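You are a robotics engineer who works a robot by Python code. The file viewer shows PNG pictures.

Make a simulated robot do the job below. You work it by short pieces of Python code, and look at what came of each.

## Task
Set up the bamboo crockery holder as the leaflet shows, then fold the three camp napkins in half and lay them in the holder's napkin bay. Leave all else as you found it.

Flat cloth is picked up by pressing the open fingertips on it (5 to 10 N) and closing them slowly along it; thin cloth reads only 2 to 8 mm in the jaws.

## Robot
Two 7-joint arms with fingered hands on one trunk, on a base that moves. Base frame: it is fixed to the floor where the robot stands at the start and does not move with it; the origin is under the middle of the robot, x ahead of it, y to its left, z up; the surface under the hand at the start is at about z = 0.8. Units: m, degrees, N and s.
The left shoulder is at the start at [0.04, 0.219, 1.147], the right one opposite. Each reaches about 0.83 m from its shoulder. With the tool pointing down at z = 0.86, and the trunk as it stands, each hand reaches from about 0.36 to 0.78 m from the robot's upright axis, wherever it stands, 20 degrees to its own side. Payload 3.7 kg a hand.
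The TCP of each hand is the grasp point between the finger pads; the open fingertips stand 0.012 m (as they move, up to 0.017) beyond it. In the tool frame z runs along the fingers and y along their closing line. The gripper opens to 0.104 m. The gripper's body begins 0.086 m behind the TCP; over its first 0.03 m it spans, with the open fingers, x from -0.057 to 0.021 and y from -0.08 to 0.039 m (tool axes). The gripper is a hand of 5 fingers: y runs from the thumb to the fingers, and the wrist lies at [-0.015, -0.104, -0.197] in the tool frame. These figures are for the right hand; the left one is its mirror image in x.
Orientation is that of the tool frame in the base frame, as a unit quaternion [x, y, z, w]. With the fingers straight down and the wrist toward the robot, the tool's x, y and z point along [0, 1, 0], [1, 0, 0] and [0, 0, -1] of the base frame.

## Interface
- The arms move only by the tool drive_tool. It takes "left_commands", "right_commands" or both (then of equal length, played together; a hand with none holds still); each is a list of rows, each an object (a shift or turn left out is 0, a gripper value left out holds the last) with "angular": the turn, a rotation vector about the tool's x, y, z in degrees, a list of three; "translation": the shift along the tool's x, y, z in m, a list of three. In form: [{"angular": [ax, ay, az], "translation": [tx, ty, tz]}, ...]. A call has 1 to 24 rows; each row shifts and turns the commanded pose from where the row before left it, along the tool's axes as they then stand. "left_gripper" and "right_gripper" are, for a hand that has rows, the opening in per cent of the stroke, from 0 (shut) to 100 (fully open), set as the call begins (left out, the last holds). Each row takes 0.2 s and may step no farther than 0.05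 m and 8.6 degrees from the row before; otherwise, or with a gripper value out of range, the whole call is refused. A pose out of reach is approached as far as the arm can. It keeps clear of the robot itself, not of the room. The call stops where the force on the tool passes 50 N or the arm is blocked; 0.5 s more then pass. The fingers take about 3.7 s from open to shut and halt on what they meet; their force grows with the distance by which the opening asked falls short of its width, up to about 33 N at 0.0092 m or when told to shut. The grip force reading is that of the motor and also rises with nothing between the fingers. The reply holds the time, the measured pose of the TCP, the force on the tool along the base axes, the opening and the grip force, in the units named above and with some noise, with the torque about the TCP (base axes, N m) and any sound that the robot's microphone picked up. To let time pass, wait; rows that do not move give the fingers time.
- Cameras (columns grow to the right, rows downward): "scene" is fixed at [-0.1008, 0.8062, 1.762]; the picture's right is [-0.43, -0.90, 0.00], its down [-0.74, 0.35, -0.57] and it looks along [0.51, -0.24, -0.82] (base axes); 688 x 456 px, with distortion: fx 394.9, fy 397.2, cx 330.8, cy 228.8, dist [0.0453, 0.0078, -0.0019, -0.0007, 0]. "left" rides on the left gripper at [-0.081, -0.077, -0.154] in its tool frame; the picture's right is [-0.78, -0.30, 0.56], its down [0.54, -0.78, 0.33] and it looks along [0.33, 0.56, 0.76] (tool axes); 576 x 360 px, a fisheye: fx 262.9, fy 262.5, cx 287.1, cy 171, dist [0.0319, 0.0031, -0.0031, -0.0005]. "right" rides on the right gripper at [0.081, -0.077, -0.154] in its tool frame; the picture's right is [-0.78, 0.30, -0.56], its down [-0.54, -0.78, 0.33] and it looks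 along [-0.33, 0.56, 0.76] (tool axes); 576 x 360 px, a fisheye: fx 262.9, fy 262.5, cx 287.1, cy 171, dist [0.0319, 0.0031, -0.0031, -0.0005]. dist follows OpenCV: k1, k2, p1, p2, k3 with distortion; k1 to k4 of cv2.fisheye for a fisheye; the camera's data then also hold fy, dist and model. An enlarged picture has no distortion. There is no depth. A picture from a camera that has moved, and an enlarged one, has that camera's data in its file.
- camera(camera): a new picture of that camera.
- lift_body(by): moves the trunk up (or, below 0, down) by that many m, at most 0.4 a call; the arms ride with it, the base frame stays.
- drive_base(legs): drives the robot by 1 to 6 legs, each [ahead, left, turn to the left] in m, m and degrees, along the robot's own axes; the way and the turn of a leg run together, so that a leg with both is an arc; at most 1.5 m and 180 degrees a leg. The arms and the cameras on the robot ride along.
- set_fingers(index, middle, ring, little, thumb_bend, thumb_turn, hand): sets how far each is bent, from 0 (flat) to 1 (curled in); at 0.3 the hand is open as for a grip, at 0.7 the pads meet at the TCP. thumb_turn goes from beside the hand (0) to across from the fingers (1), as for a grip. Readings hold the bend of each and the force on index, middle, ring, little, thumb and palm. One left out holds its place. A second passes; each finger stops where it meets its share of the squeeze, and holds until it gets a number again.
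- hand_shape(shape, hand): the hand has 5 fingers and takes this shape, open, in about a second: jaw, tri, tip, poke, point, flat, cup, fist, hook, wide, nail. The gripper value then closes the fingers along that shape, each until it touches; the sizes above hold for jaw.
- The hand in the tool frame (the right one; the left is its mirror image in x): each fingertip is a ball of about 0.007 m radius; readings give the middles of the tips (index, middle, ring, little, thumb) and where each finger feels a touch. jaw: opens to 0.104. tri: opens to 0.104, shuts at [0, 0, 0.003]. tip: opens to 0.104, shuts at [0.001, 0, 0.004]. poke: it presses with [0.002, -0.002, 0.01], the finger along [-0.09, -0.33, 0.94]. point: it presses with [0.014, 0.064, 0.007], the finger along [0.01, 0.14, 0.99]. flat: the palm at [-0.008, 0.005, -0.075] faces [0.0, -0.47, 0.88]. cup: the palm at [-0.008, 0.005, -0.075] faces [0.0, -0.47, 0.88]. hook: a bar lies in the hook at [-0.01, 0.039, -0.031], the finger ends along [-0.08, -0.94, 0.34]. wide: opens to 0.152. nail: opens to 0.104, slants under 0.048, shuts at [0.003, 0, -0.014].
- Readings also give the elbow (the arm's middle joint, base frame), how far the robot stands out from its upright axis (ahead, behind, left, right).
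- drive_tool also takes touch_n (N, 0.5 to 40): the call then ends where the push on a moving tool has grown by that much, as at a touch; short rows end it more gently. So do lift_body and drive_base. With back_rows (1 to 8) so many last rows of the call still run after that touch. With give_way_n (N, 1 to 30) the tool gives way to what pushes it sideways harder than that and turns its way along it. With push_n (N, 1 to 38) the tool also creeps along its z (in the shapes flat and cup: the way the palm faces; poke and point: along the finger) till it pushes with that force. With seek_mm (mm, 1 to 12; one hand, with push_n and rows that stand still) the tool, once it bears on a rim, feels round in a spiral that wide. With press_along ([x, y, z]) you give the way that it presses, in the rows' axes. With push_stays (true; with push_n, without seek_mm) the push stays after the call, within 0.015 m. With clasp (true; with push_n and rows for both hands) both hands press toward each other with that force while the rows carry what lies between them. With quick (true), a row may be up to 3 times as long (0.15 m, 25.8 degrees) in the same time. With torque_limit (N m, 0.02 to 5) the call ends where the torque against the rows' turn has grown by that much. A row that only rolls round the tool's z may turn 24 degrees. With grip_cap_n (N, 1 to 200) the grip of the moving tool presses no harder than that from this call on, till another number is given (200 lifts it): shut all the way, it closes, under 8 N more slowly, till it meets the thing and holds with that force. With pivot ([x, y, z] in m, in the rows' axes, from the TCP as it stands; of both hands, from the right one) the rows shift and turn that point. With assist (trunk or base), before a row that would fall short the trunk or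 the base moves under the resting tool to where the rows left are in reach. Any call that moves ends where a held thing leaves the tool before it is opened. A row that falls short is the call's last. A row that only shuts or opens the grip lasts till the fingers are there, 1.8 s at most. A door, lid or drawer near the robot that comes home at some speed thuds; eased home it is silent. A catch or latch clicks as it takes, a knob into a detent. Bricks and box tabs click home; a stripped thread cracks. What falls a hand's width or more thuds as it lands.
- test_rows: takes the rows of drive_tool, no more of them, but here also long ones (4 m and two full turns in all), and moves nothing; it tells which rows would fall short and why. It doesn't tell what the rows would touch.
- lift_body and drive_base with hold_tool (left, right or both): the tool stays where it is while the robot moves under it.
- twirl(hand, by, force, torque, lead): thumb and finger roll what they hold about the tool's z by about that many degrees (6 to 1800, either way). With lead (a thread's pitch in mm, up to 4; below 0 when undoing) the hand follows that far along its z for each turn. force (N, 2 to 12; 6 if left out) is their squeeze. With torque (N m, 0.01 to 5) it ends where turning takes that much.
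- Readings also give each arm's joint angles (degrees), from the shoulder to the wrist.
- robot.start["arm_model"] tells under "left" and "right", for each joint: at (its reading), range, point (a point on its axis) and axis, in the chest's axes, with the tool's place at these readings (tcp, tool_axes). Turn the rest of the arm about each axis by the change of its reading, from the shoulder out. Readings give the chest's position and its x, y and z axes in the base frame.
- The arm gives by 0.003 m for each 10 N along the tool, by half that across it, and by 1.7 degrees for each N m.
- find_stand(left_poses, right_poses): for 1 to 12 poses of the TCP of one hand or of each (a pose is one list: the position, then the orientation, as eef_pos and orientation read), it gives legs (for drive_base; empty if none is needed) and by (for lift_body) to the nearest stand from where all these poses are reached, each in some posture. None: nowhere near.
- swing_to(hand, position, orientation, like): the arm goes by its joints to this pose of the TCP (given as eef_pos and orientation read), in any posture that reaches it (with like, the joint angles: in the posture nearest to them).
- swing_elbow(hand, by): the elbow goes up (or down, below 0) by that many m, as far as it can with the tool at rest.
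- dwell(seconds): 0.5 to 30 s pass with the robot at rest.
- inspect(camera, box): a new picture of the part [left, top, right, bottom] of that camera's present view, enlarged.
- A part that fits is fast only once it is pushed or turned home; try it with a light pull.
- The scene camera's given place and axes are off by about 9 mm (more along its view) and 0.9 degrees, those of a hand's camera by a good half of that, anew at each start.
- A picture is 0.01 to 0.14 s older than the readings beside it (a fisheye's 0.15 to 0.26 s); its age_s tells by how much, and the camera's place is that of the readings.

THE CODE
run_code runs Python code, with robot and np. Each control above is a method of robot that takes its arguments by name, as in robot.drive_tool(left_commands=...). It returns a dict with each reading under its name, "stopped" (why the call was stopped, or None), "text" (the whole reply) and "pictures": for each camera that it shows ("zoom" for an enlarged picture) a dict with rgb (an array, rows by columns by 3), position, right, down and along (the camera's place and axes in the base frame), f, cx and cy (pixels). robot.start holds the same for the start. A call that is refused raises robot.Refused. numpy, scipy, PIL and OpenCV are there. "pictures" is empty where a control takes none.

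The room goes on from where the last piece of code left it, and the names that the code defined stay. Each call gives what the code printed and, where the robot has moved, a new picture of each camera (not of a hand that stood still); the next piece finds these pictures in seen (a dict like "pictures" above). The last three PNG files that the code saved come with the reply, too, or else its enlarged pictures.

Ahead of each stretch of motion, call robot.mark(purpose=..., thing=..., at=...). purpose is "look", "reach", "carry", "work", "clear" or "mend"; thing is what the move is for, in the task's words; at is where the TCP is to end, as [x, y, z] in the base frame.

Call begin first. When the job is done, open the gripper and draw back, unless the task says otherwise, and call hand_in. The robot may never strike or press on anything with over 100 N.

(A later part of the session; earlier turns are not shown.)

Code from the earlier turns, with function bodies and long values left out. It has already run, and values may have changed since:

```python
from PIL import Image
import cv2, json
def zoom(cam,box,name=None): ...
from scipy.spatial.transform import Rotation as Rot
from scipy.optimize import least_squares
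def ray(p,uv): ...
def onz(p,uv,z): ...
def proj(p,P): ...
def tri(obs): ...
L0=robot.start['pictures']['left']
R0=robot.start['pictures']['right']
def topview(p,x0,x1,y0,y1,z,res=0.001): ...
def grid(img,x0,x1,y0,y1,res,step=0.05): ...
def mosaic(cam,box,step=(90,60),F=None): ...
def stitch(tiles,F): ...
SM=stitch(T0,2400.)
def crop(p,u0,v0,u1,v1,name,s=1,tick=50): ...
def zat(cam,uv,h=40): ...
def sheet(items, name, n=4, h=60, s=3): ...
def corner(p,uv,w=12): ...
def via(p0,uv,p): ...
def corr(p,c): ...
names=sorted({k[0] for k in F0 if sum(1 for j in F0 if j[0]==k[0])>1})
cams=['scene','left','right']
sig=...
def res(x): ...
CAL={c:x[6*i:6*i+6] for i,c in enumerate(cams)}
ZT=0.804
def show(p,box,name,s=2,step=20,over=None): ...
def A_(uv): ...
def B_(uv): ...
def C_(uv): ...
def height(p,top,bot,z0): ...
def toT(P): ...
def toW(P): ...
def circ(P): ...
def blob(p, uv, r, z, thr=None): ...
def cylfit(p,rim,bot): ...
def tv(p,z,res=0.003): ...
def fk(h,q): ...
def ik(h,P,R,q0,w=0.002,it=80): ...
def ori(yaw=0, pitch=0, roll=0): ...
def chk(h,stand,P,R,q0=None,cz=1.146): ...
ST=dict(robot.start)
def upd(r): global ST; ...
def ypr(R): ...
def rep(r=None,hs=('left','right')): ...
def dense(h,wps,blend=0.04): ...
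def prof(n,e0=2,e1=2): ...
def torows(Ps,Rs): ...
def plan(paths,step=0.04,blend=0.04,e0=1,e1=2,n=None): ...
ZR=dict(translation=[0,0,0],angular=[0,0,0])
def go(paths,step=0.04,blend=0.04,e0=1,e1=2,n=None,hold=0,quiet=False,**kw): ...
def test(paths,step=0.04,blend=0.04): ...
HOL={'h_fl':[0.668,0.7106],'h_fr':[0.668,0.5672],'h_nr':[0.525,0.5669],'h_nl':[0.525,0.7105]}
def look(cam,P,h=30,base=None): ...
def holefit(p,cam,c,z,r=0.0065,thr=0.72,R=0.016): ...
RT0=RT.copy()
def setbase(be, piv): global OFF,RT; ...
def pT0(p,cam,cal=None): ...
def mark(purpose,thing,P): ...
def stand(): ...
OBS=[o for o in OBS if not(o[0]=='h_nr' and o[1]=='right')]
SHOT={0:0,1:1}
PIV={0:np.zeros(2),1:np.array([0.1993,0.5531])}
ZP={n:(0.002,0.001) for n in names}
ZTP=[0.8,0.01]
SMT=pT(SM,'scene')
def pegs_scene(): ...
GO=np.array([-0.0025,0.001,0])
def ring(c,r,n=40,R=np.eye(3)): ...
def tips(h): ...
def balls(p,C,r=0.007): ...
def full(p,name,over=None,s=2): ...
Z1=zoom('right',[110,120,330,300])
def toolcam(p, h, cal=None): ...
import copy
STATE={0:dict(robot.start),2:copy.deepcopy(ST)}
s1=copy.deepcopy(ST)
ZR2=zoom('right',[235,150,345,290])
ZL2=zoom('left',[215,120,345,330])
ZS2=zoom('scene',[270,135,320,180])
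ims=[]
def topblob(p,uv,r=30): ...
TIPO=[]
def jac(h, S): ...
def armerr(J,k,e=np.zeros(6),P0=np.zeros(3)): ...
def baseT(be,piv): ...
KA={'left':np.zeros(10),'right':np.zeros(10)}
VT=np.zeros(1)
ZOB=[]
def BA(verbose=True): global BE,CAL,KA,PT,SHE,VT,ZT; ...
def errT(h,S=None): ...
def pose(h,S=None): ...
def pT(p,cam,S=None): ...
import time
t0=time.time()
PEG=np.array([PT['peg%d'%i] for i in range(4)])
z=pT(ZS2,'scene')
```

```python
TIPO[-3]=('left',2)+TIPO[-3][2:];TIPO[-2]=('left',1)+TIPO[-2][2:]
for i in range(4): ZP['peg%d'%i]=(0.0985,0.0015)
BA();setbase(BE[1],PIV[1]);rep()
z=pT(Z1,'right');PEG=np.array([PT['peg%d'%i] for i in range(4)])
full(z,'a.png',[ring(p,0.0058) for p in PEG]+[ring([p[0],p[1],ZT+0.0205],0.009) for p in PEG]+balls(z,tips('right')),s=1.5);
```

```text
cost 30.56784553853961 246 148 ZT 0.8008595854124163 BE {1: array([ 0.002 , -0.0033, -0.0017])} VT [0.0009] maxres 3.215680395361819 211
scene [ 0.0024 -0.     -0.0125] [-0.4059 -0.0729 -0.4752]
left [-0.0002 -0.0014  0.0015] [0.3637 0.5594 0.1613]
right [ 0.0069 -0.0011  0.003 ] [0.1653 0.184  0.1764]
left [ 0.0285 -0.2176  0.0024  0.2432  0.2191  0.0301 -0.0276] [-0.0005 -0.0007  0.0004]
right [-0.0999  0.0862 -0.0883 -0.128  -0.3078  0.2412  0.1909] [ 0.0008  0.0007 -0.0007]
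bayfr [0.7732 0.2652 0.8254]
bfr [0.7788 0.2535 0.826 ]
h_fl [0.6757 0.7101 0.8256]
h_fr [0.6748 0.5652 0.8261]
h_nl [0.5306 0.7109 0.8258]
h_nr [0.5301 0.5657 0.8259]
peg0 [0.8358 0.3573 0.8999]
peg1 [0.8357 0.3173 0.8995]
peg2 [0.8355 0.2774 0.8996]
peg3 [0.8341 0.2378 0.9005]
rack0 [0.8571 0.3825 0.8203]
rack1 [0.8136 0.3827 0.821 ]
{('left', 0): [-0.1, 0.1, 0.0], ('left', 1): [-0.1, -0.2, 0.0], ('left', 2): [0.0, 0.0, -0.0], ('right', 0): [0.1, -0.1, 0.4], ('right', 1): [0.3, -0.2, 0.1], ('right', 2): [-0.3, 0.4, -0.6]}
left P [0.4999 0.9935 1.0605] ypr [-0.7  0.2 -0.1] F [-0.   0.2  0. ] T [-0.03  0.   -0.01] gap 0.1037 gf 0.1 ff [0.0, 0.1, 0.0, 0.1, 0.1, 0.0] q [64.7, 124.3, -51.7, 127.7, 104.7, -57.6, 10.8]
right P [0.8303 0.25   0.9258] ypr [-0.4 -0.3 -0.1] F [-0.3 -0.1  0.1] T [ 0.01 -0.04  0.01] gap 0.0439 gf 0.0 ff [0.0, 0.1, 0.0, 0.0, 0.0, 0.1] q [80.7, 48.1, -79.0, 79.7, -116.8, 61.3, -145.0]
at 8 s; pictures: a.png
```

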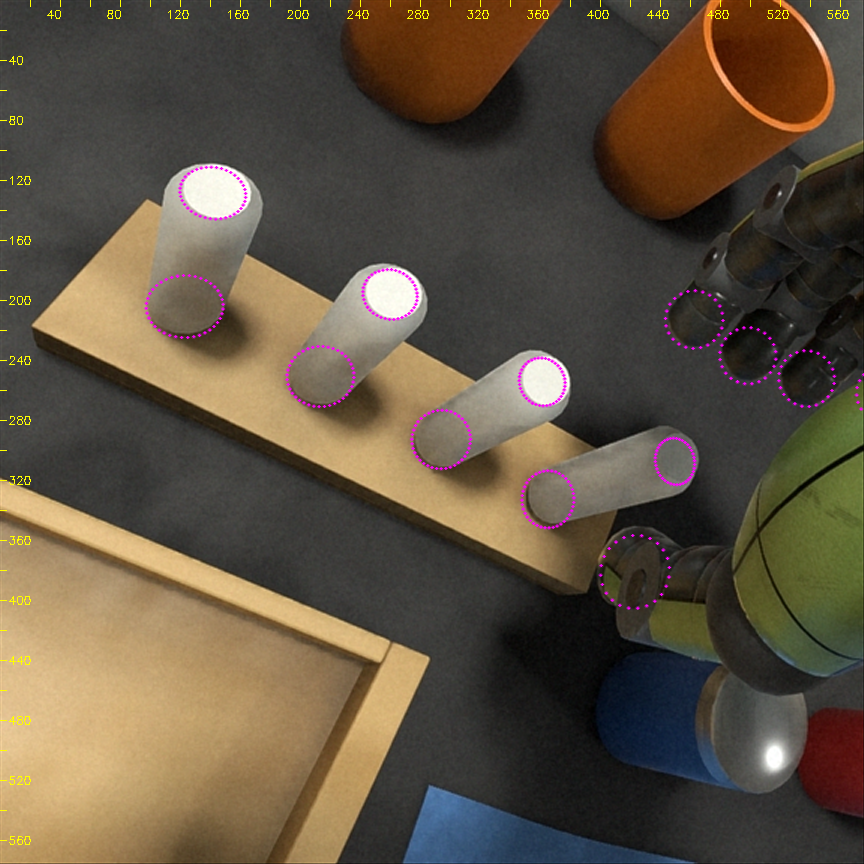

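```python
PEG[3]=[0.8349,0.2376,0.8996];ZB=0.8258
R=ori();P=PEG[3]-R@GO
r=go({'right':[([P[0],P[1],0.912],R),([P[0],P[1],0.866],R)]},step=0.016,blend=0.006)
r=upd(robot.drive_tool(right_commands=[ZR],right_gripper=0));rep(r,['right']);print(ST['right_fingertips'],r['text'][-600:])
Z=zoom('right',[215,150,345,300]);z=pT(Z,'right')
full(z,'a.png',[ring(p,0.0058) for p in PEG]+[ring([p[0],p[1],ZT+0.0205],0.009) for p in PEG]+balls(z,tips('right')),s=1.5);
```

```text
stopped: None t 9.1 {"right joints allow a turn about the tool's z of": [100.0, -10.0]}
right P [0.8346 0.2405 0.8658] ypr [ 0.1  0.3 -0.2] F [-0.1  0.   0.2] T [0.   0.01 0.01] gap 0.0439 gf 0.1 ff [0.0, 0.1, 0.1, 0.0, 0.0, 0.0] q [74.7, 47.5, -80.4, 76.2, -119.7, 53.2, -145.4]
stopped: None t 11.2 {'left_mean force': [-0.17, 0.1, -0.04], 'right_mean force': [0.07, 0.08, 0.27], 'right_touch': [[0.0055, 0.0083, 0.0037], [-0.0087, 0.0091, 0.0042], None, None, [-0.001, -0.0051, 0.0015]], "right joints allow a turn about the tool's z of": [100.0, -10.0]}
right P [0.835  0.2406 0.8661] ypr [ 0.1  0.3 -0.2] F [ 0.7 -0.1  0.1] T [ 0.01 -0.04  0.01] gap 0.0072 gf 32.9 ff [13.8, 10.5, 0.0, 0.0, 25.5, 0.1] q [74.8, 47.5, -80.4, 76.3, -119.7, 53.2, -145.4]
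[[0.0071, 0.0108, 0.0046], [-0.0122, 0.0127, 0.004], [-0.0267, 0.0057, -0.0004], [-0.0421, 0.0071, -0.0115], [-0.0002, -0.0091, 0.0012]] 057, -0.0004], [-0.0421, 0.0071, -0.0115], [-0.0002, -0.0091, 0.0012]]
right_touch: [[0.0055, 0.0083, 0.0037], [-0.0087, 0.0091, 0.0042], -, -, [-0.001, -0.0051, 0.0015]]
right_joint angles: [74.8, 47.5, -80.4, 76.3, -119.7, 53.2, -145.4]
right_elbow: [0.3691, 0.2941, 1.0898]
right joints allow a turn about the tool's z of: [100.0, -10.0]
trunk travel left (down, up): [-0.384, 0.088]
robot x, y, heading: [-0.0514, 0.5858, 24.5]
stands out: [0.69, 0.36, 0.56, 0.51]
chest position: [-0.0497, 0.5882, 1.1463]
chest axes: [[0.9111, 0.4122, -0.001], [-0.4122, 0.9111, -0.0005], [0.0007, 0.0009, 1.0]]
at 11 s; pictures: scene, right, a.png
```

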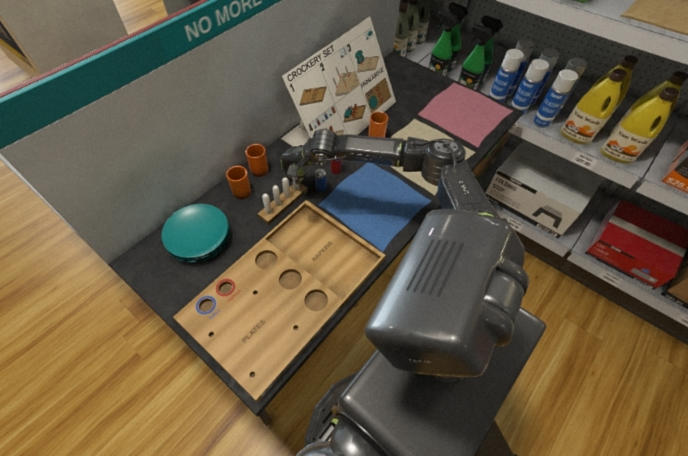

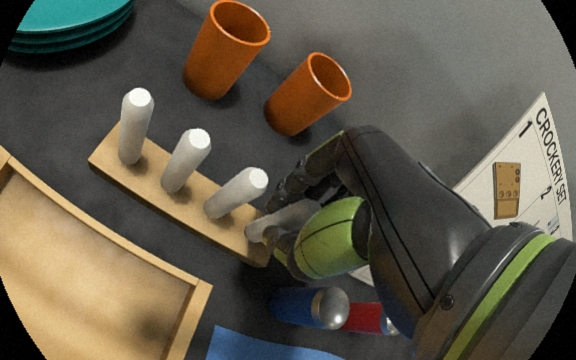

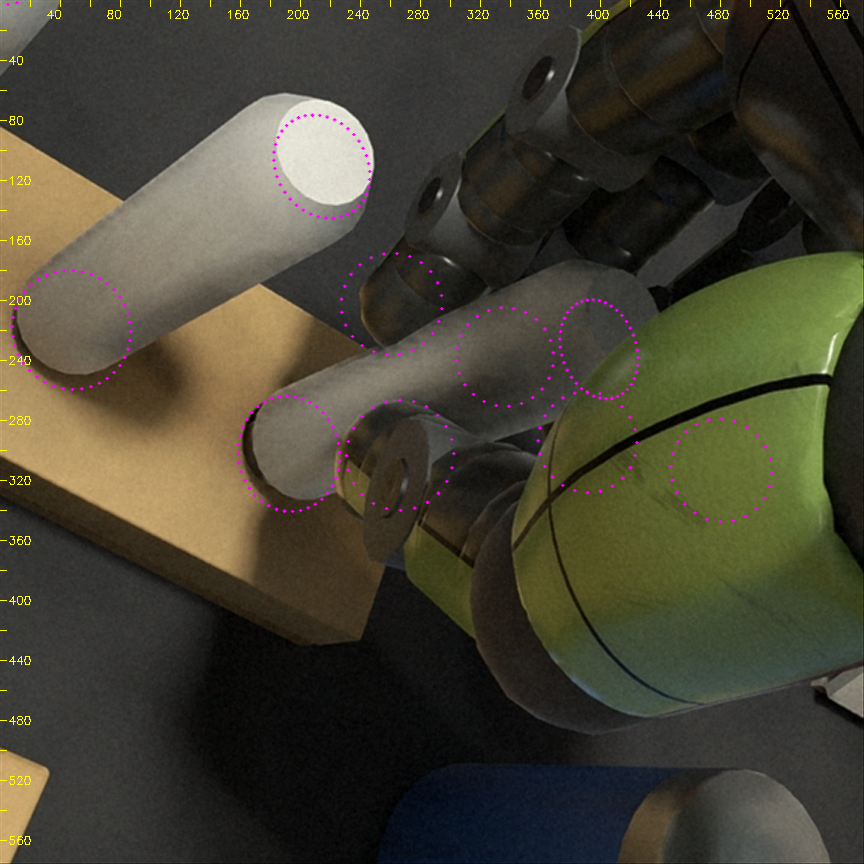

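```python
HOL={k:PT[k][:2].copy() for k in HOL}
P0,R0h=pose('right');R=ori(35)
H=np.r_[HOL['h_fl'],0.902]-R@GO
mark('carry','peg 1',[H[0],H[1],0.871])
r=go({'right':[(P0+[0,0,0.03],R0h)]},step=0.012,e1=0)
path=[(P0+[-0.03,0,0.058],R0h),([0.75,0.33,0.925],ori(8)),(H+[0.005,-0.05,0.02],R),(H,R)]
test({'right':path})
if not r['stopped'] and ST['right_finger_force']>20:
    r=go({'right':path},step=0.04)
    Z=zoom('right',[195,170,315,290]);z=pT(Z,'right')
    full(z,'a.png',[ring([*HOL['h_fl'],ZB],0.0065)]+balls(z,tips('right')),s=1.5)
    Zl=look('left',[*HOL['h_fl'],0.85],40) if False else zoom('left',[420,10,520,110]);z=pT(Zl,'left');full(z,'b.png',[ring([*HOL['h_fl'],ZB],0.0065)]+balls(z,tips('right')),s=1.5)
    Zs=zoom('scene',[175,290,245,350]);z=pT(Zs,'scene');full(z,'c.png',[ring([*HOL['h_fl'],ZB],0.0065)]+balls(z,tips('right')),s=1.5)
```

```text
stopped: None t 12.5 {'right_touch': [[0.0003, 0.0024, 0.0033], [-0.0132, 0.0173, 0.0076], None, None, [-0.0034, -0.0007, 0.0004]], "right joints allow a turn about the tool's z of": [100.0, -10.0]}
right P [0.8345 0.24   0.8961] ypr [ 0.1  0.3 -0.3] F [-0.1 -0.  -0.4] T [ 0.01 -0.03  0.01] gap 0.0005 gf 23.7 ff [24.0, 18.7, 0.0, 0.0, 16.8, 0.0] q [77.6, 48.3, -79.4, 77.6, -117.9, 56.7, -146.4]
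15 every row is in reach
right fingertips at the last pose, as now bent (base frame): [[0.299, 0.933, 0.907], [0.326, 0.94, 0.9], [0.328, 0.919, 0.907], [0.343, 0.913, 0.92], [0.307, 0.926, 0.908]]
stopped: None t 16.0 {'right_touch': [None, [-0.0112, 0.0164, 0.0066], None, None, None], "right joints allow a turn about the tool's z of": [70.0, -30.0]}
right P [0.672  0.7128 0.9057] ypr [35.   0.2  0. ] F [-0.1 -0.  -0.4] T [ 0.01 -0.02  0.  ] gap 0.0 gf 14.8 ff [0.0, 11.4, 0.1, 0.0, 0.0, 0.0] q [79.8, 0.2, -86.1, 87.7, -130.1, 70.0, -124.8]
at 16 s; pictures: scene, right, a.png, b.png, c.png
```

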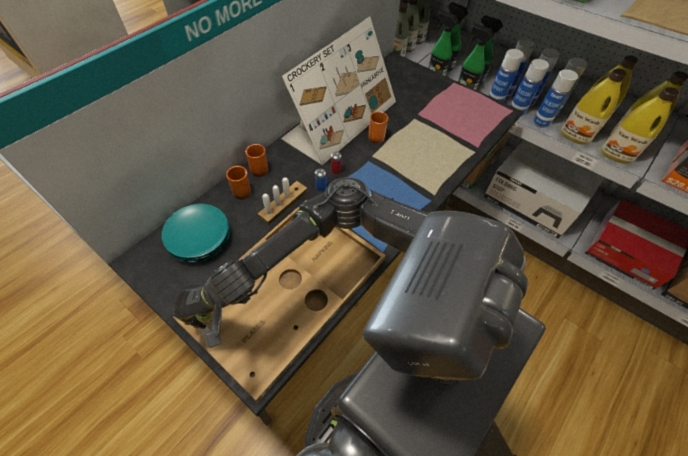

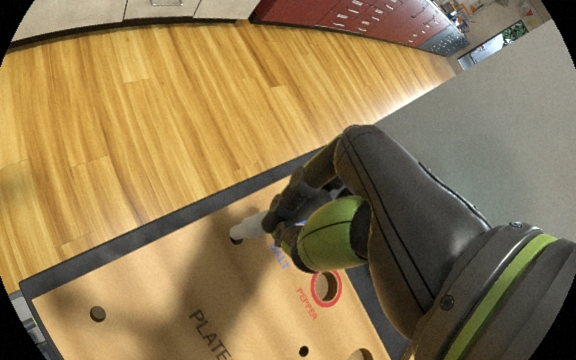

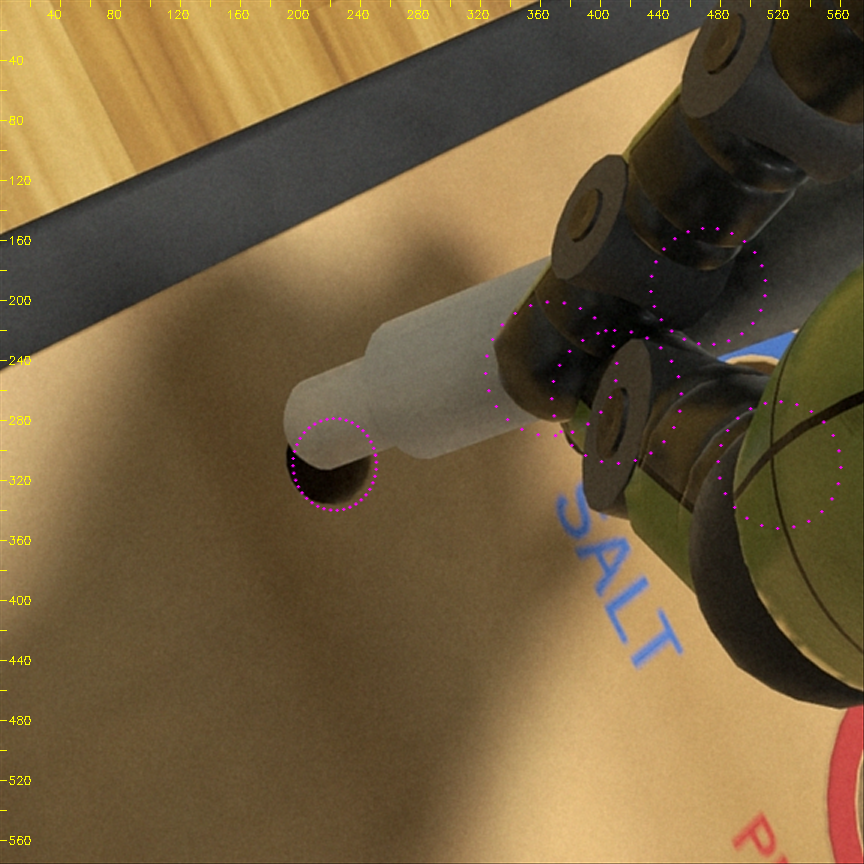

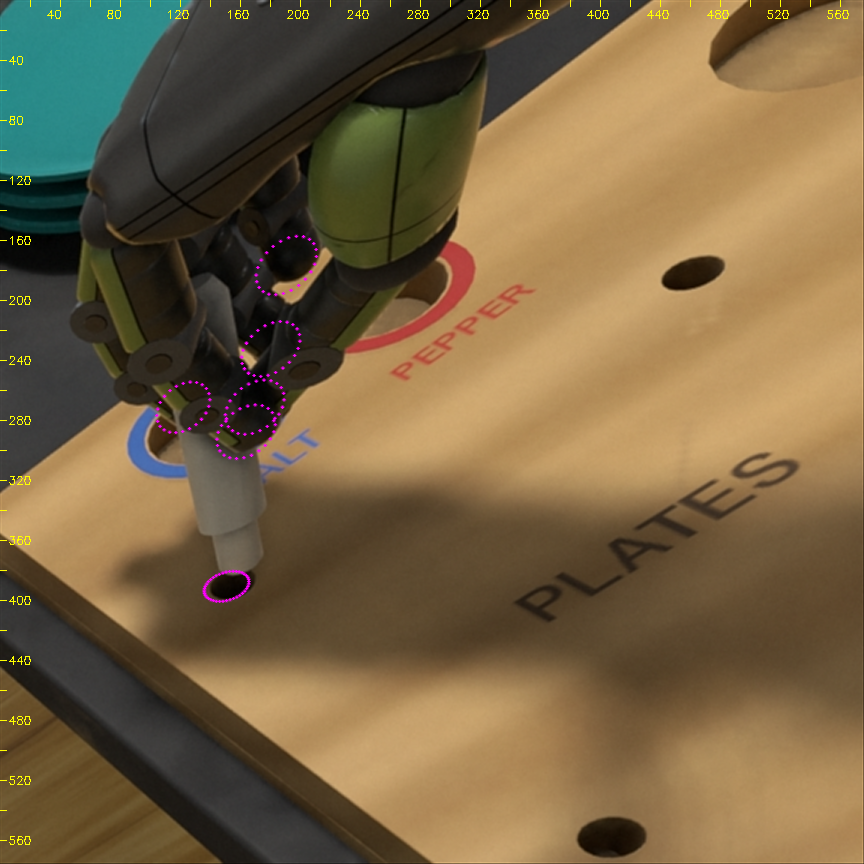

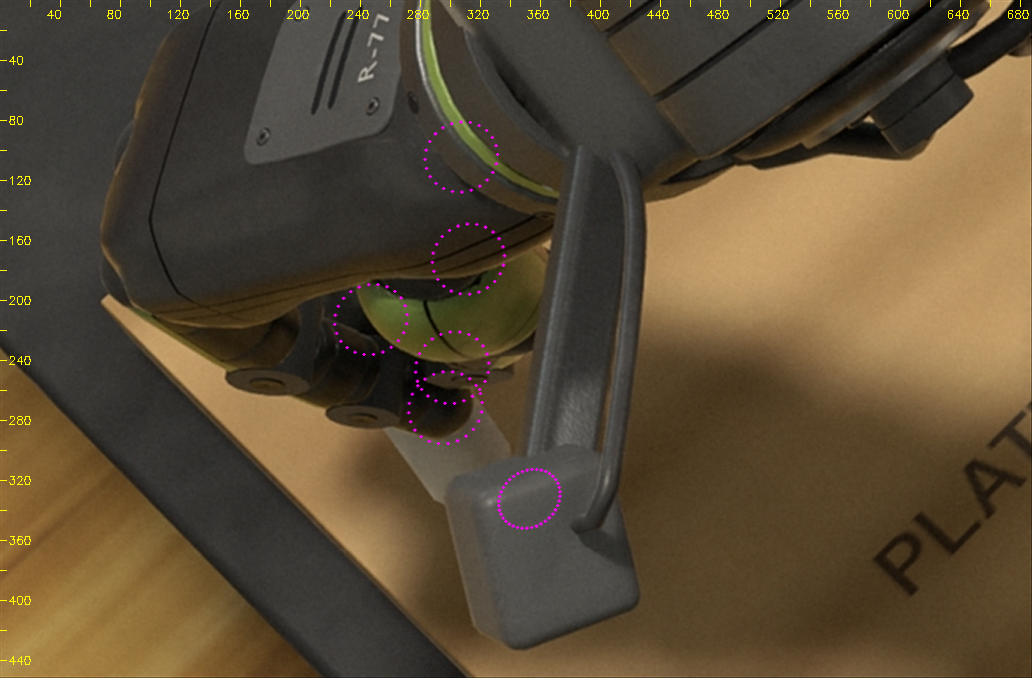

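```python
STATE[3]=copy.deepcopy(ST);SHOT[3]=1
print(ST['right_fingertips'],ST['right_bend'])
ZA=zoom('right',[220,195,290,265]);zA=pT(ZA,'right');full(zA,'a.png',s=1.5)
ZBq=zoom('left',[425,35,475,85]);zB=pT(ZBq,'left');full(zB,'b.png',s=1.5);
```

```text
[[0.0045, -0.0036, 0.0009], [-0.0151, 0.0194, 0.0091], [-0.0268, 0.0004, 0.0014], [-0.0429, 0.0027, -0.0124], [-0.0034, -0.0031, -0.0002]] [0.73, 0.58, 0.72, 0.72, 0.7, 1.0]
at 16 s; pictures: a.png, b.png
```

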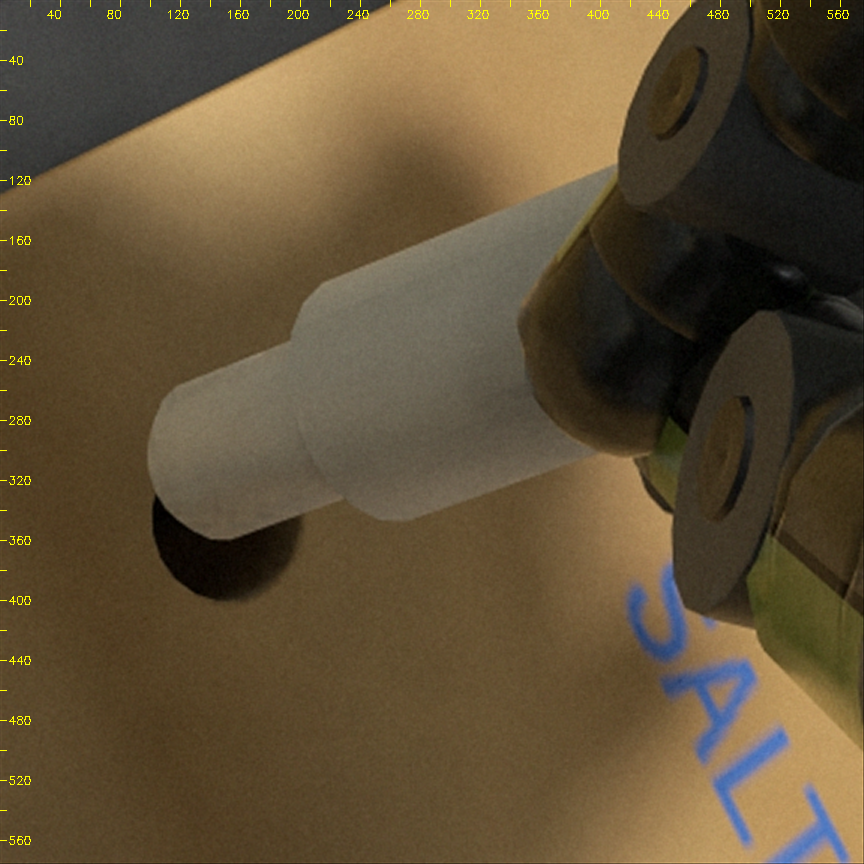

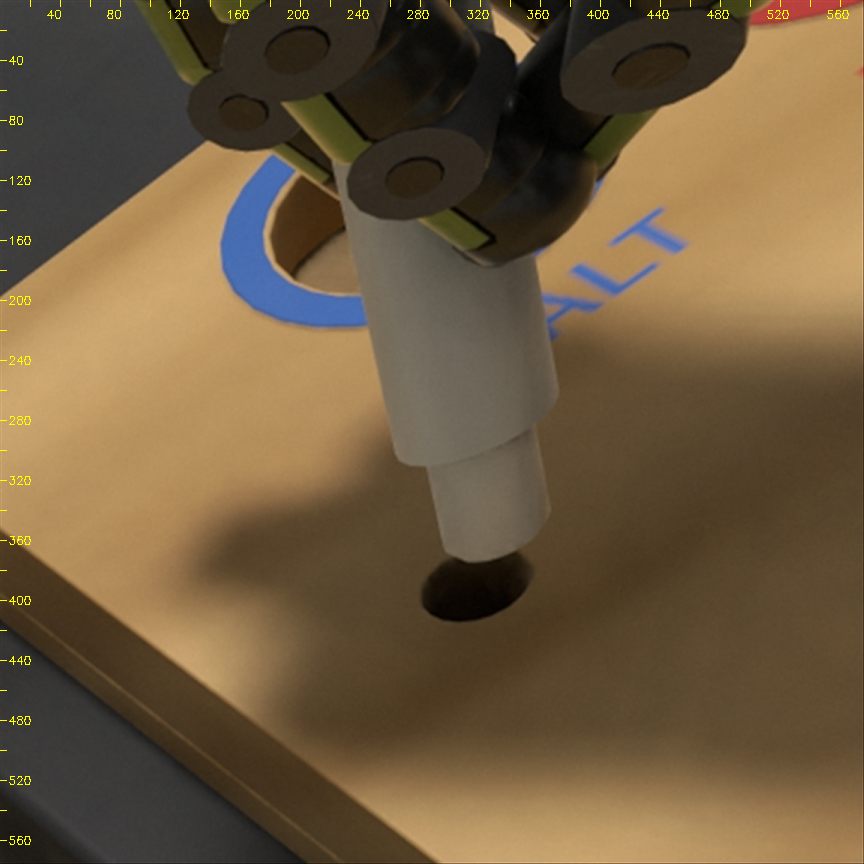

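```python
def align(z,pts,c,r):
    P=onz(z,pts,c[2]);s=least_squares(lambda x:np.hypot(P[:,0]-x[0],P[:,1]-x[1])-r,c[:2])
    q=dict(z);q['position']=z['position']+np.r_[c[:2]-s.x,0];return q,c[:2]-s.x,s.x
def linedist(z,uv,C,d):
    r=ray(z,uv);n=np.cross(r,d);n/=np.linalg.norm(n,axis=1,keepdims=True);return np.abs(n@(C-z['position']))
def circdist(z,uv,C,d):
    r=ray(z,uv);t=((C-z['position'])@d)/(r@d);return np.linalg.norm(z['position']+r*t[:,None]-C,axis=1)
Hc=np.r_[HOL['h_fl'],ZB];S=lambda a:np.array(a)/1.5
a,da,ca=align(zA,S([(152,520),(170,575),(228,602),(285,572),(302,520)]),Hc,0.0065)
b_,db,cb=align(zB,S([(420,597),(465,622),(515,602),(534,572),(440,563)]),Hc,0.0065);print(da,db)
OBS.append(('h_fl','right',3,ZA,proj(zA,np.r_[ca,ZB])[0]))
def f(x):
    C=x[:3];d=np.array([x[3],x[4],1]);d/=np.linalg.norm(d);L,rb,rt=x[5:8]
    return np.r_[linedist(a,S([(325,282),(470,224),(612,167),(410,520),(500,488),(590,457)]),C,d)-rb,
      linedist(a,S([(180,386),(285,343),(240,537),(340,500)]),C,d)-rt,circdist(a,S([(147,455),(160,405),(165,505),(200,535)]),C,d)-rt,circdist(a,S([(296,320),(370,514)]),C+L*d,d)-rb,
      linedist(b_,S([(345,210),(370,330),(395,450),(536,265),(547,325),(558,385)]),C,d)-rb,linedist(b_,S([(428,470),(442,540),(535,432),(549,505)]),C,d)-rt,
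      circdist(b_,S([(475,563),(510,554),(540,530)]),C,d)-rt,circdist(b_,S([(420,467),(470,459),(520,437)]),C+L*d,d)-rb]
s=least_squares(f,np.r_[Hc+[0,0,.015],0,0,.018,.009,.006],x_scale=0.001);print(s.x,np.abs(s.fun).max(),np.degrees(s.x[3:5]))
P,R=pose('right');P=P+np.r_[da,0];C=s.x[:3];d=np.array([s.x[3],s.x[4],1]);d/=np.linalg.norm(d)
print('tip-hole',C-Hc,'tip in tool',R.T@(C-P),'axis in tool',R.T@d)
ov=[ring(Hc,0.0065),ring(C,0.006),ring(C+0.018*d,0.009),ring(C+0.098*d,0.0058),ring(C+0.09*d,0.009)]
q=pT(Zl,'left');q['position']=q['position']+np.r_[db,0];full(q,'a.png',ov,s=1.5);
```

```text
[ 0.0004 -0.0009] [0.0009 0.0016]
[ 0.6651  0.7168  0.8504  0.3356 -0.0478  0.0181  0.0088  0.0058] 0.0006705034298751245 [19.2285 -2.7405]
tip-hole [-0.0106  0.0067  0.0246] tip in tool [ 0.0083 -0.0035  0.0553] axis in tool [-0.219   0.2377 -0.9463]
at 16 s; pictures: a.png
```

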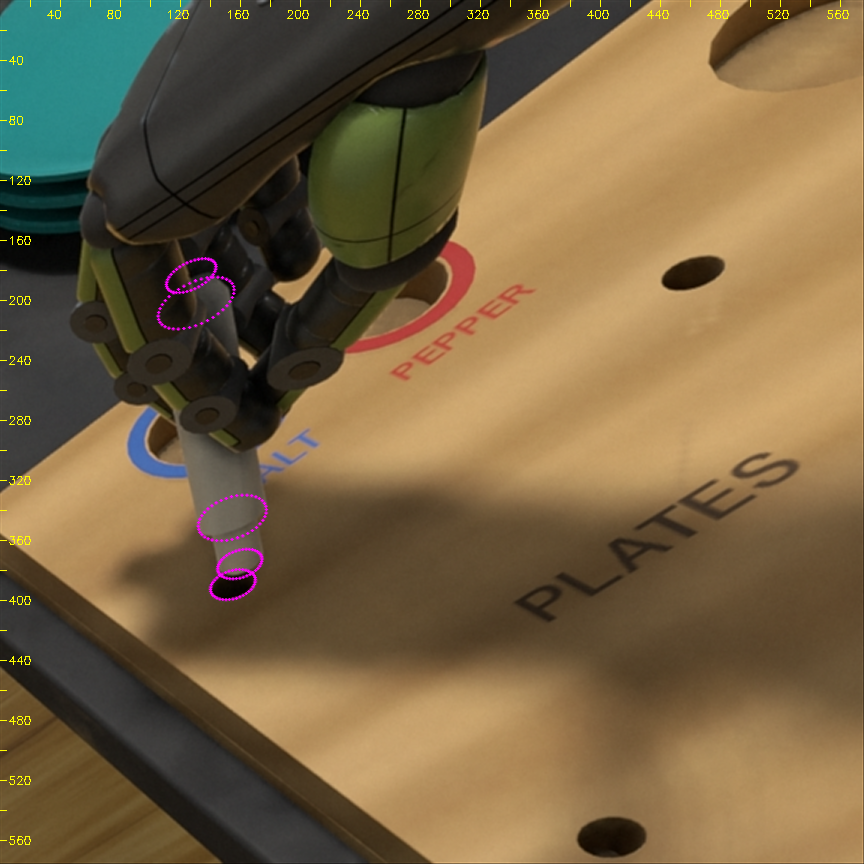

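```python
ZC=zoom('left',[422,15,472,65]);zC=pT(ZC,'left');zC['position']=zC['position']+np.r_[db,0];full(zC,'a.png',ov,s=1.5)
ZD=zoom('right',[270,160,370,260]);zD=pT(ZD,'right');zD['position']=zD['position']+np.r_[da,0];zD['rgb']=np.clip(zD['rgb']*2.0,0,255).astype(np.uint8);full(zD,'b.png',ov,s=1.5)
q=pT(Zs,'scene');full(q,'c.png',ov,s=1.5);
```

```text
at 16 s; pictures: a.png, b.png, c.png
```

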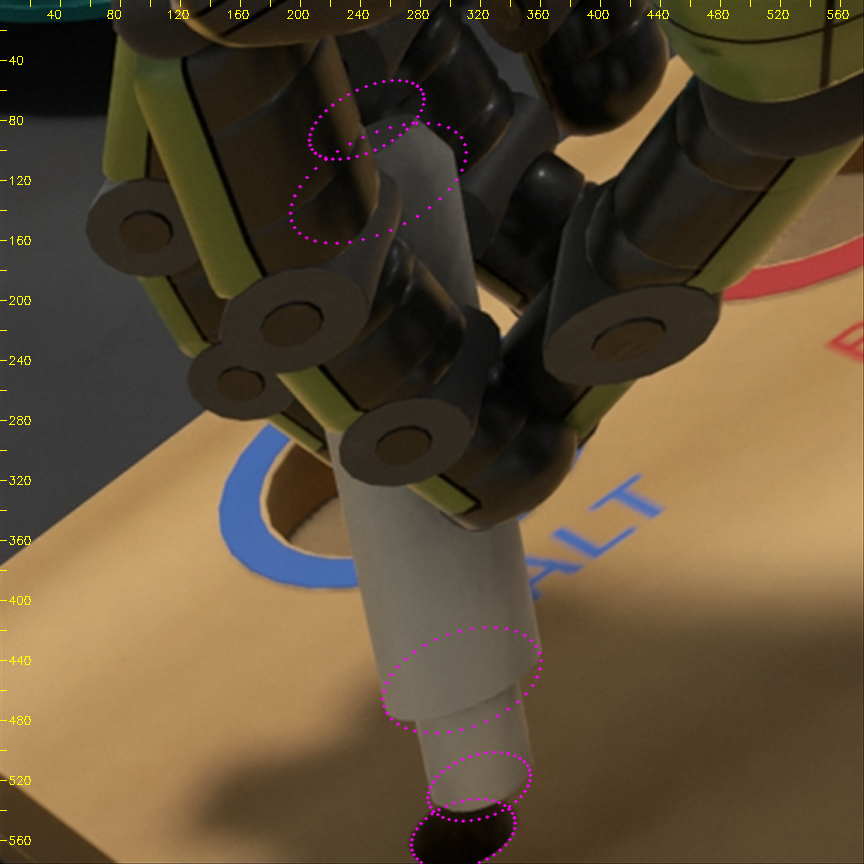

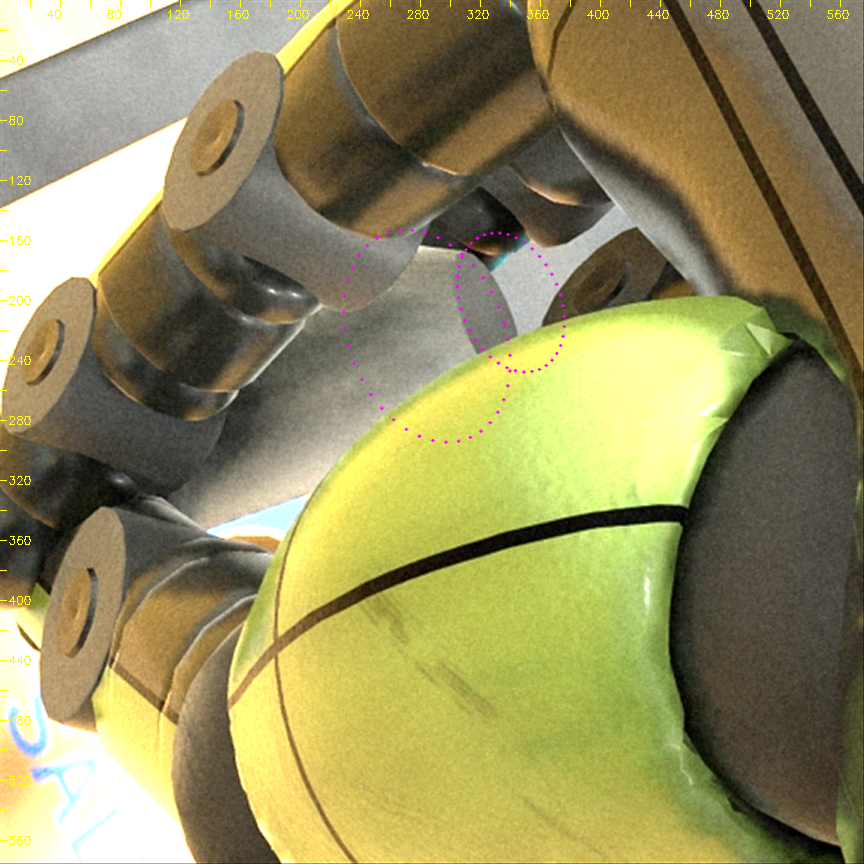

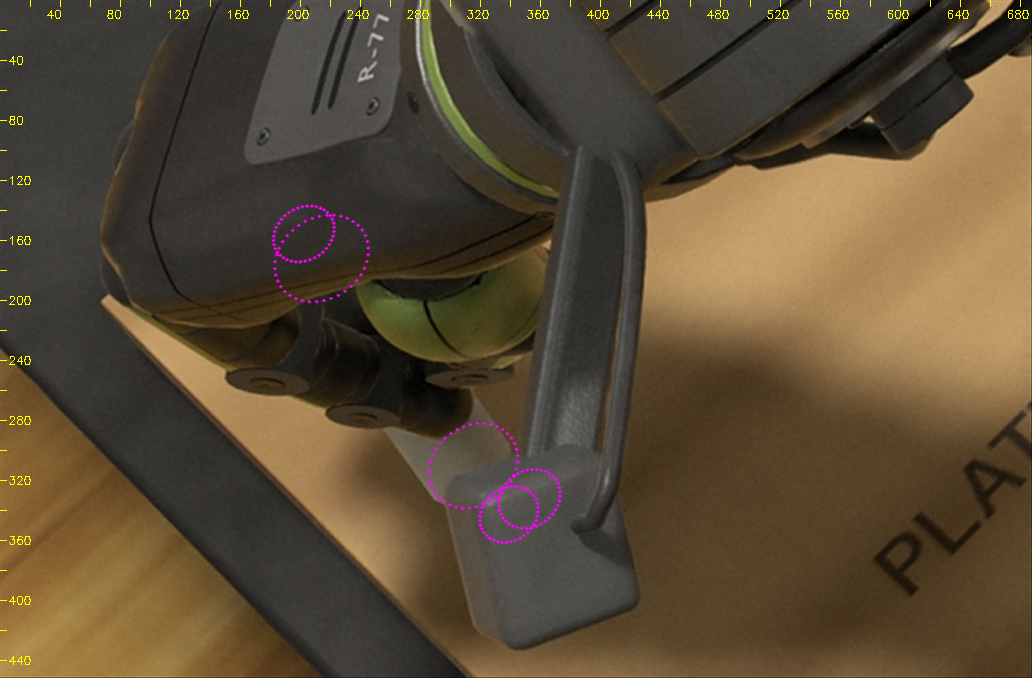

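```python
def f2(x):
    C=x[:3];d=np.array([x[3],x[4],1]);d/=np.linalg.norm(d);L,rb,rt,LT,r2=x[5:10]
    return np.r_[f(x),circdist(zD,S([(458,285),(465,322),(478,350),(485,268),(505,300),(514,335),(468,253)]),C+LT*d,d)*0.5-r2*0.5,linedist(zD,S([(210,527),(300,497)]),C,d)-rb,
       linedist(zC,S([(455,160),(478,300)]),C,d)-rb,circdist(zC,S([(380,123),(420,121)]),C+LT*d,d)-r2,(r2-0.0058)]
s=least_squares(f2,np.r_[s.x,0.093,0.0058],x_scale=0.001);print(s.x,np.abs(s.fun).max(),np.degrees(np.arctan(s.x[3:5])))
C=s.x[:3];d=np.array([s.x[3],s.x[4],1]);d/=np.linalg.norm(d);LT=s.x[8]
tipT=R.T@(C-P);axT=R.T@d
print('tip-hole',C-Hc,'tip in tool',tipT,'axis in tool',axT)
ov=[ring(Hc,0.0065)];Rd=Rot.align_vectors([d],[[0,0,1]])[0].as_matrix()
ov+=[ring(C,0.0058,R=Rd),ring(C+s.x[5]*d,0.0088,R=Rd),ring(C+LT*d,0.0058,R=Rd),ring(C+(LT-0.008)*d,0.0088,R=Rd)]
Image.fromarray(np.hstack([full(zC,None,ov,s=1.2),full(zD,None,ov,s=1.2)])).save('a.png')
Rn=Rd.T@R;Pn=Hc+[0,0,0.006]-Rn@tipT-np.r_[da,0];print(Pn,ypr(Rn));test({'right':[(Pn,Rn)]})
```

```text
[ 0.6646  0.7169  0.8507  0.3757 -0.0593  0.0176  0.0088  0.0058  0.0939  0.0054] 0.0008204313962160989 [20.5906 -3.3959]
tip-hole [-0.0111  0.0068  0.0249] tip in tool [ 0.0086 -0.0037  0.055 ] axis in tool [-0.2464  0.2591 -0.9339]
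[0.6632 0.7091 0.8863] [ 37.   15.  -14.8]
5 every row is in reach
right fingertips at the last pose, as now bent (base frame): [[0.292, 0.924, 0.886], [0.321, 0.934, 0.889], [0.32, 0.911, 0.894], [0.33, 0.903, 0.911], [0.299, 0.92, 0.889]]
at 16 s; pictures: scene, a.png
```

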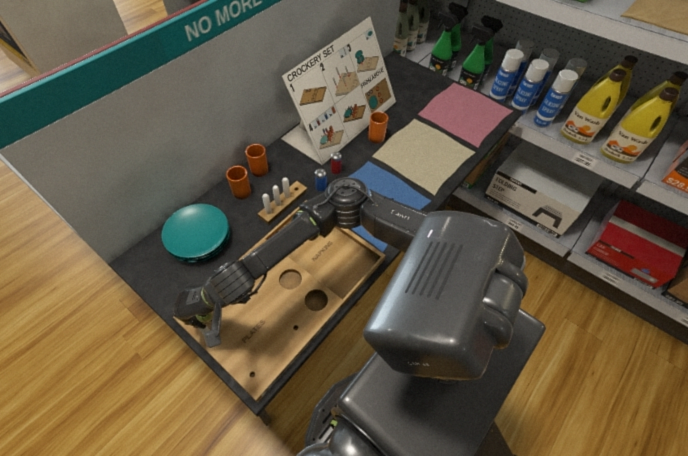

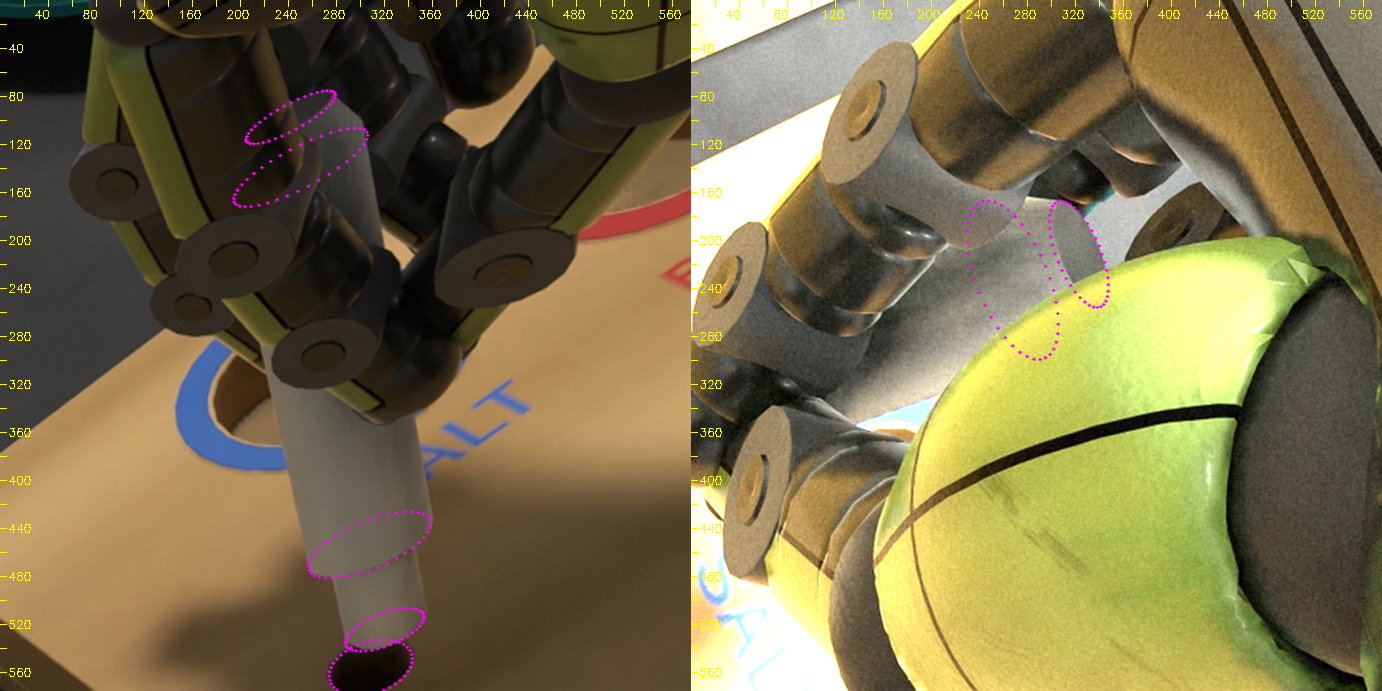

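```python
mark('mend','peg 1',Pn)
r=go({'right':[(Pn,Rn)]},step=0.03);print(ST['right_fingertips'])
def pegov(C,d,LT=0.094):
    Rd=Rot.align_vectors([d],[[0,0,1]])[0].as_matrix()
    return [ring(C,0.0058,R=Rd),ring(C+0.018*d,0.0088,R=Rd),ring(C+LT*d,0.0056,R=Rd),ring(C+(LT-0.008)*d,0.0088,R=Rd)]
def lookT(cam,P,h=30):
    p=robot.camera(camera=cam)['pictures'][cam];raw=zat(cam,proj(pT(p,cam),P)[0],h);z=pT(raw,cam);z['raw']=raw;return z
P,R=pose('right');C=P+R@tipT;d=R@axT
zA=lookT('right',Hc+[0,0,0.02],32);zB=lookT('left',Hc+[0,0,0.03],25)
ov=pegov(C,d)+[ring(Hc,0.0065)]
full(zA,'a.png',ov,s=1.5);full(zB,'b.png',ov,s=1.5);
```

```text
stopped: None t 17.9 {'right_touch': [None, [-0.0122, 0.0157, 0.0075], None, None, [-0.0015, -0.0004, 0.0009]], "right joints allow a turn about the tool's z of": [70.0, -50.0]}
right P [0.6631 0.7091 0.8873] ypr [ 36.8  15.1 -14.7] F [ 0.5 -0.  -0.2] T [0.   0.03 0.05] gap 0.0 gf 14.8 ff [0.0, 12.6, 0.0, 0.0, 25.1, 0.1] q [78.0, -1.0, -96.7, 98.5, -156.8, 77.0, -111.2]
[[0.0045, -0.0036, 0.0009], [-0.0151, 0.0185, 0.0087], [-0.0268, 0.0004, 0.0014], [-0.0429, 0.0027, -0.0124], [-0.0034, -0.0031, -0.0002]]
at 18 s; pictures: scene, right, a.png, b.png
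```

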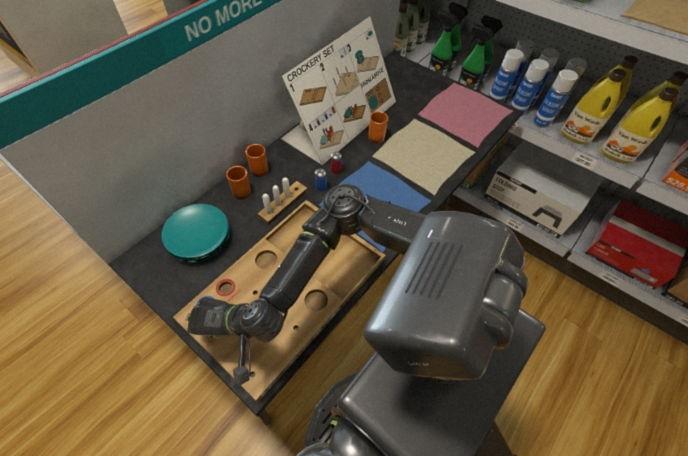

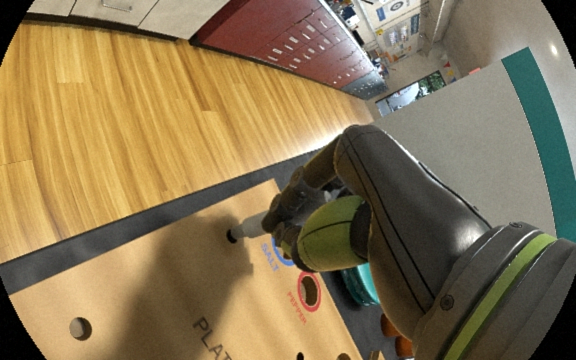

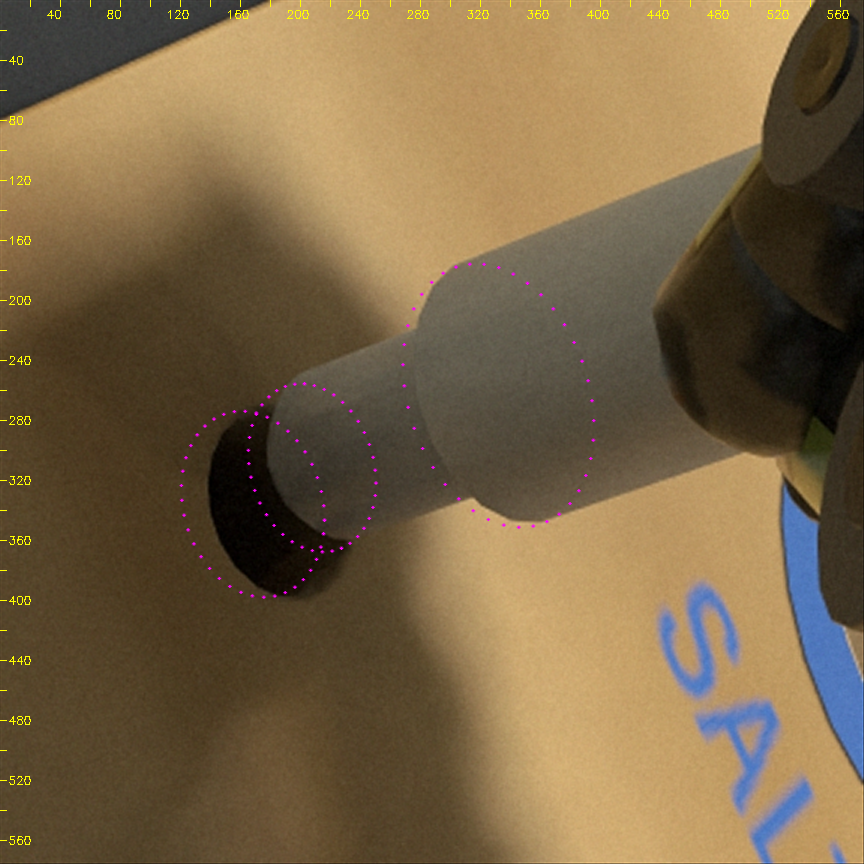

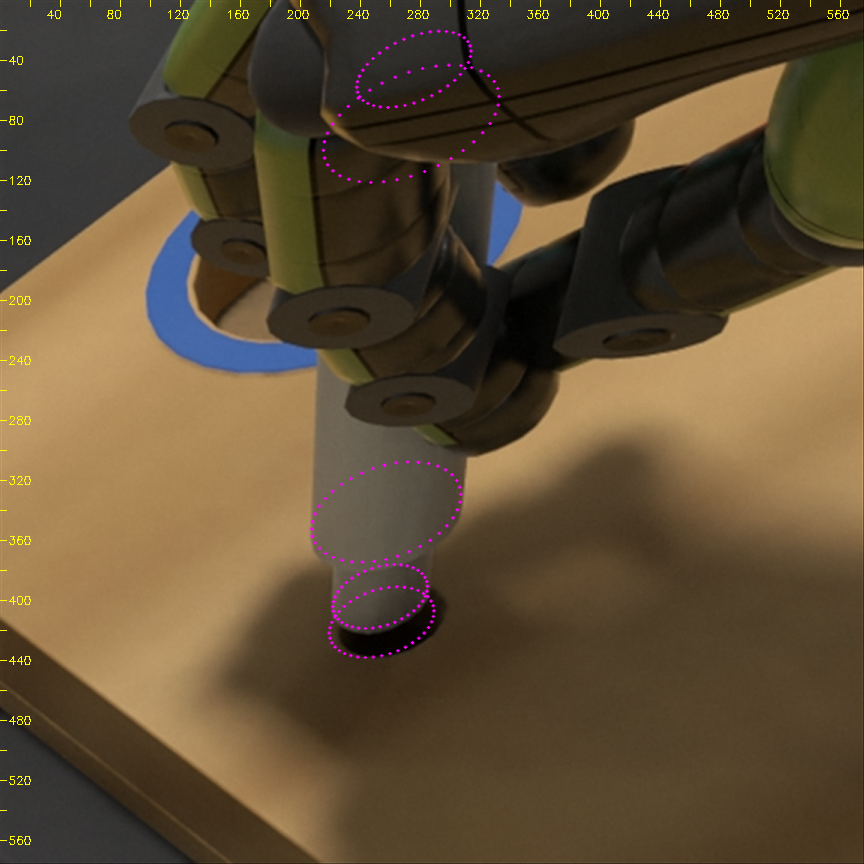

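```python
def pegfit(views,Hc,C0,d0,wd=0.02):
    V=[]
    for z,pk in views:
        q,dd,cc=align(z,S(pk['hole']),Hc,0.0064);V.append((q,pk));print('cam shift',dd)
    def f(x):
        C=x[:3];d=np.array([x[3],x[4],1]);d/=np.linalg.norm(d);r=[(x[3:5]-d0[:2]/d0[2])*wd]
        for q,pk in V:
            if 'body' in pk: r.append(linedist(q,S(pk['body']),C,d)-0.0088)
            if 'ten' in pk: r.append(linedist(q,S(pk['ten']),C,d)-0.0058)
            if 'end' in pk: r.append(circdist(q,S(pk['end']),C,d)-0.0058)
            if 'sh' in pk: r.append(circdist(q,S(pk['sh']),C+0.0178*d,d)-0.0088)
        return np.concatenate(r)
    s=least_squares(f,np.r_[C0,d0[:2]/d0[2]],x_scale=0.001)
    print('tip-hole',s.x[:3]-Hc,'tilt',np.degrees(s.x[3:5]),'res',np.abs(s.fun).max());d=np.r_[s.x[3:5],1];return s.x[:3],d/np.linalg.norm(d)
C,d=pegfit([(zA,dict(hole=[(208,485),(222,435),(245,413),(225,545),(265,590),(300,600),(335,580),(350,545)],body=[(455,265),(600,207),(755,146),(560,518),(650,487),(740,455)],ten=[(305,374),(410,332),(360,537),(468,498)],end=[(266,445),(278,402),(283,495),(325,535)],sh=[(420,315),(435,283),(490,508)])),
(zB,dict(hole=[(338,637),(355,653),(385,657),(425,640),(446,608),(440,590)],body=[(316,370),(312,530),(466,465),(463,505),(494,180)],ten=[(333,570),(332,605),(432,550),(428,595)],end=[(345,628),(370,633),(405,622)],sh=[(322,557),(450,530)]))],Hc,C,d,wd=0.003)
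```

```text
cam shift [-0.0022  0.0012]
cam shift [0.0012 0.001 ]
tip-hole [0.0008 0.0017 0.0054] tilt [-0.3315 -0.2055] res 0.00040123296872350035
at 18 s; pictures: none, as the robot has not moved
```

```python
P,R=pose('right');off=C-Hc
mark('work','peg 1',P-off-[0,0,0.018])
r=go({'right':[(P-[off[0],off[1],0.002],R),(P-off-[0,0,0.02],R)]},step=0.004,blend=0.001,e0=0,e1=0,touch_n=5)
print('tip depth',(pose('right')[0]-P+off),ST['right_fingertips'])
zA=lookT('right',Hc+[0,0,0.02],32);zB=lookT('left',Hc+[0,0,0.03],25)
Image.fromarray(np.hstack([full(zA,None,s=1.2),full(zB,None,s=1.2)])).save('a.png')
```

```text
stopped: stopped in row 7 (right hand): the force on the tool changed by as much as was asked; the commanded pose now lies on the row's line, as far along as the tool got t 20.3 {'right_touch': [None, [-0.0138, 0.0174, 0.0059], [-0.023, 0.0202, -0.024], None, [-0.001, 0.0021, -0.0012]], "right joints allow a turn about the tool's z of": [60.0, -50.0], 'stopped in row 7 (right hand)': "the force on the tool changed by as much as was asked; the commanded pose now lies on the row's line, as far along as the tool got"}
right P [0.662  0.7077 0.8644] ypr [ 36.8  15.4 -14.7] F [-1.5  0.4 -0.4] T [0.03 0.11 0.09] gap 0.0 gf 28.7 ff [0.0, 14.5, 0.5, 0.1, 33.6, 0.1] q [76.0, -0.9, -99.1, 97.6, -159.7, 75.4, -109.4]
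tip depth [-0.0002  0.0002 -0.0175] [[0.0063, -0.004, -0.0003], [-0.017, 0.0195, 0.008], [-0.0268, 0.0004, 0.0014], [-0.0429, 0.0027, -0.0124], [-0.0031, 0.0004, 0.0]]
at 20 s; pictures: scene, right, a.png
```

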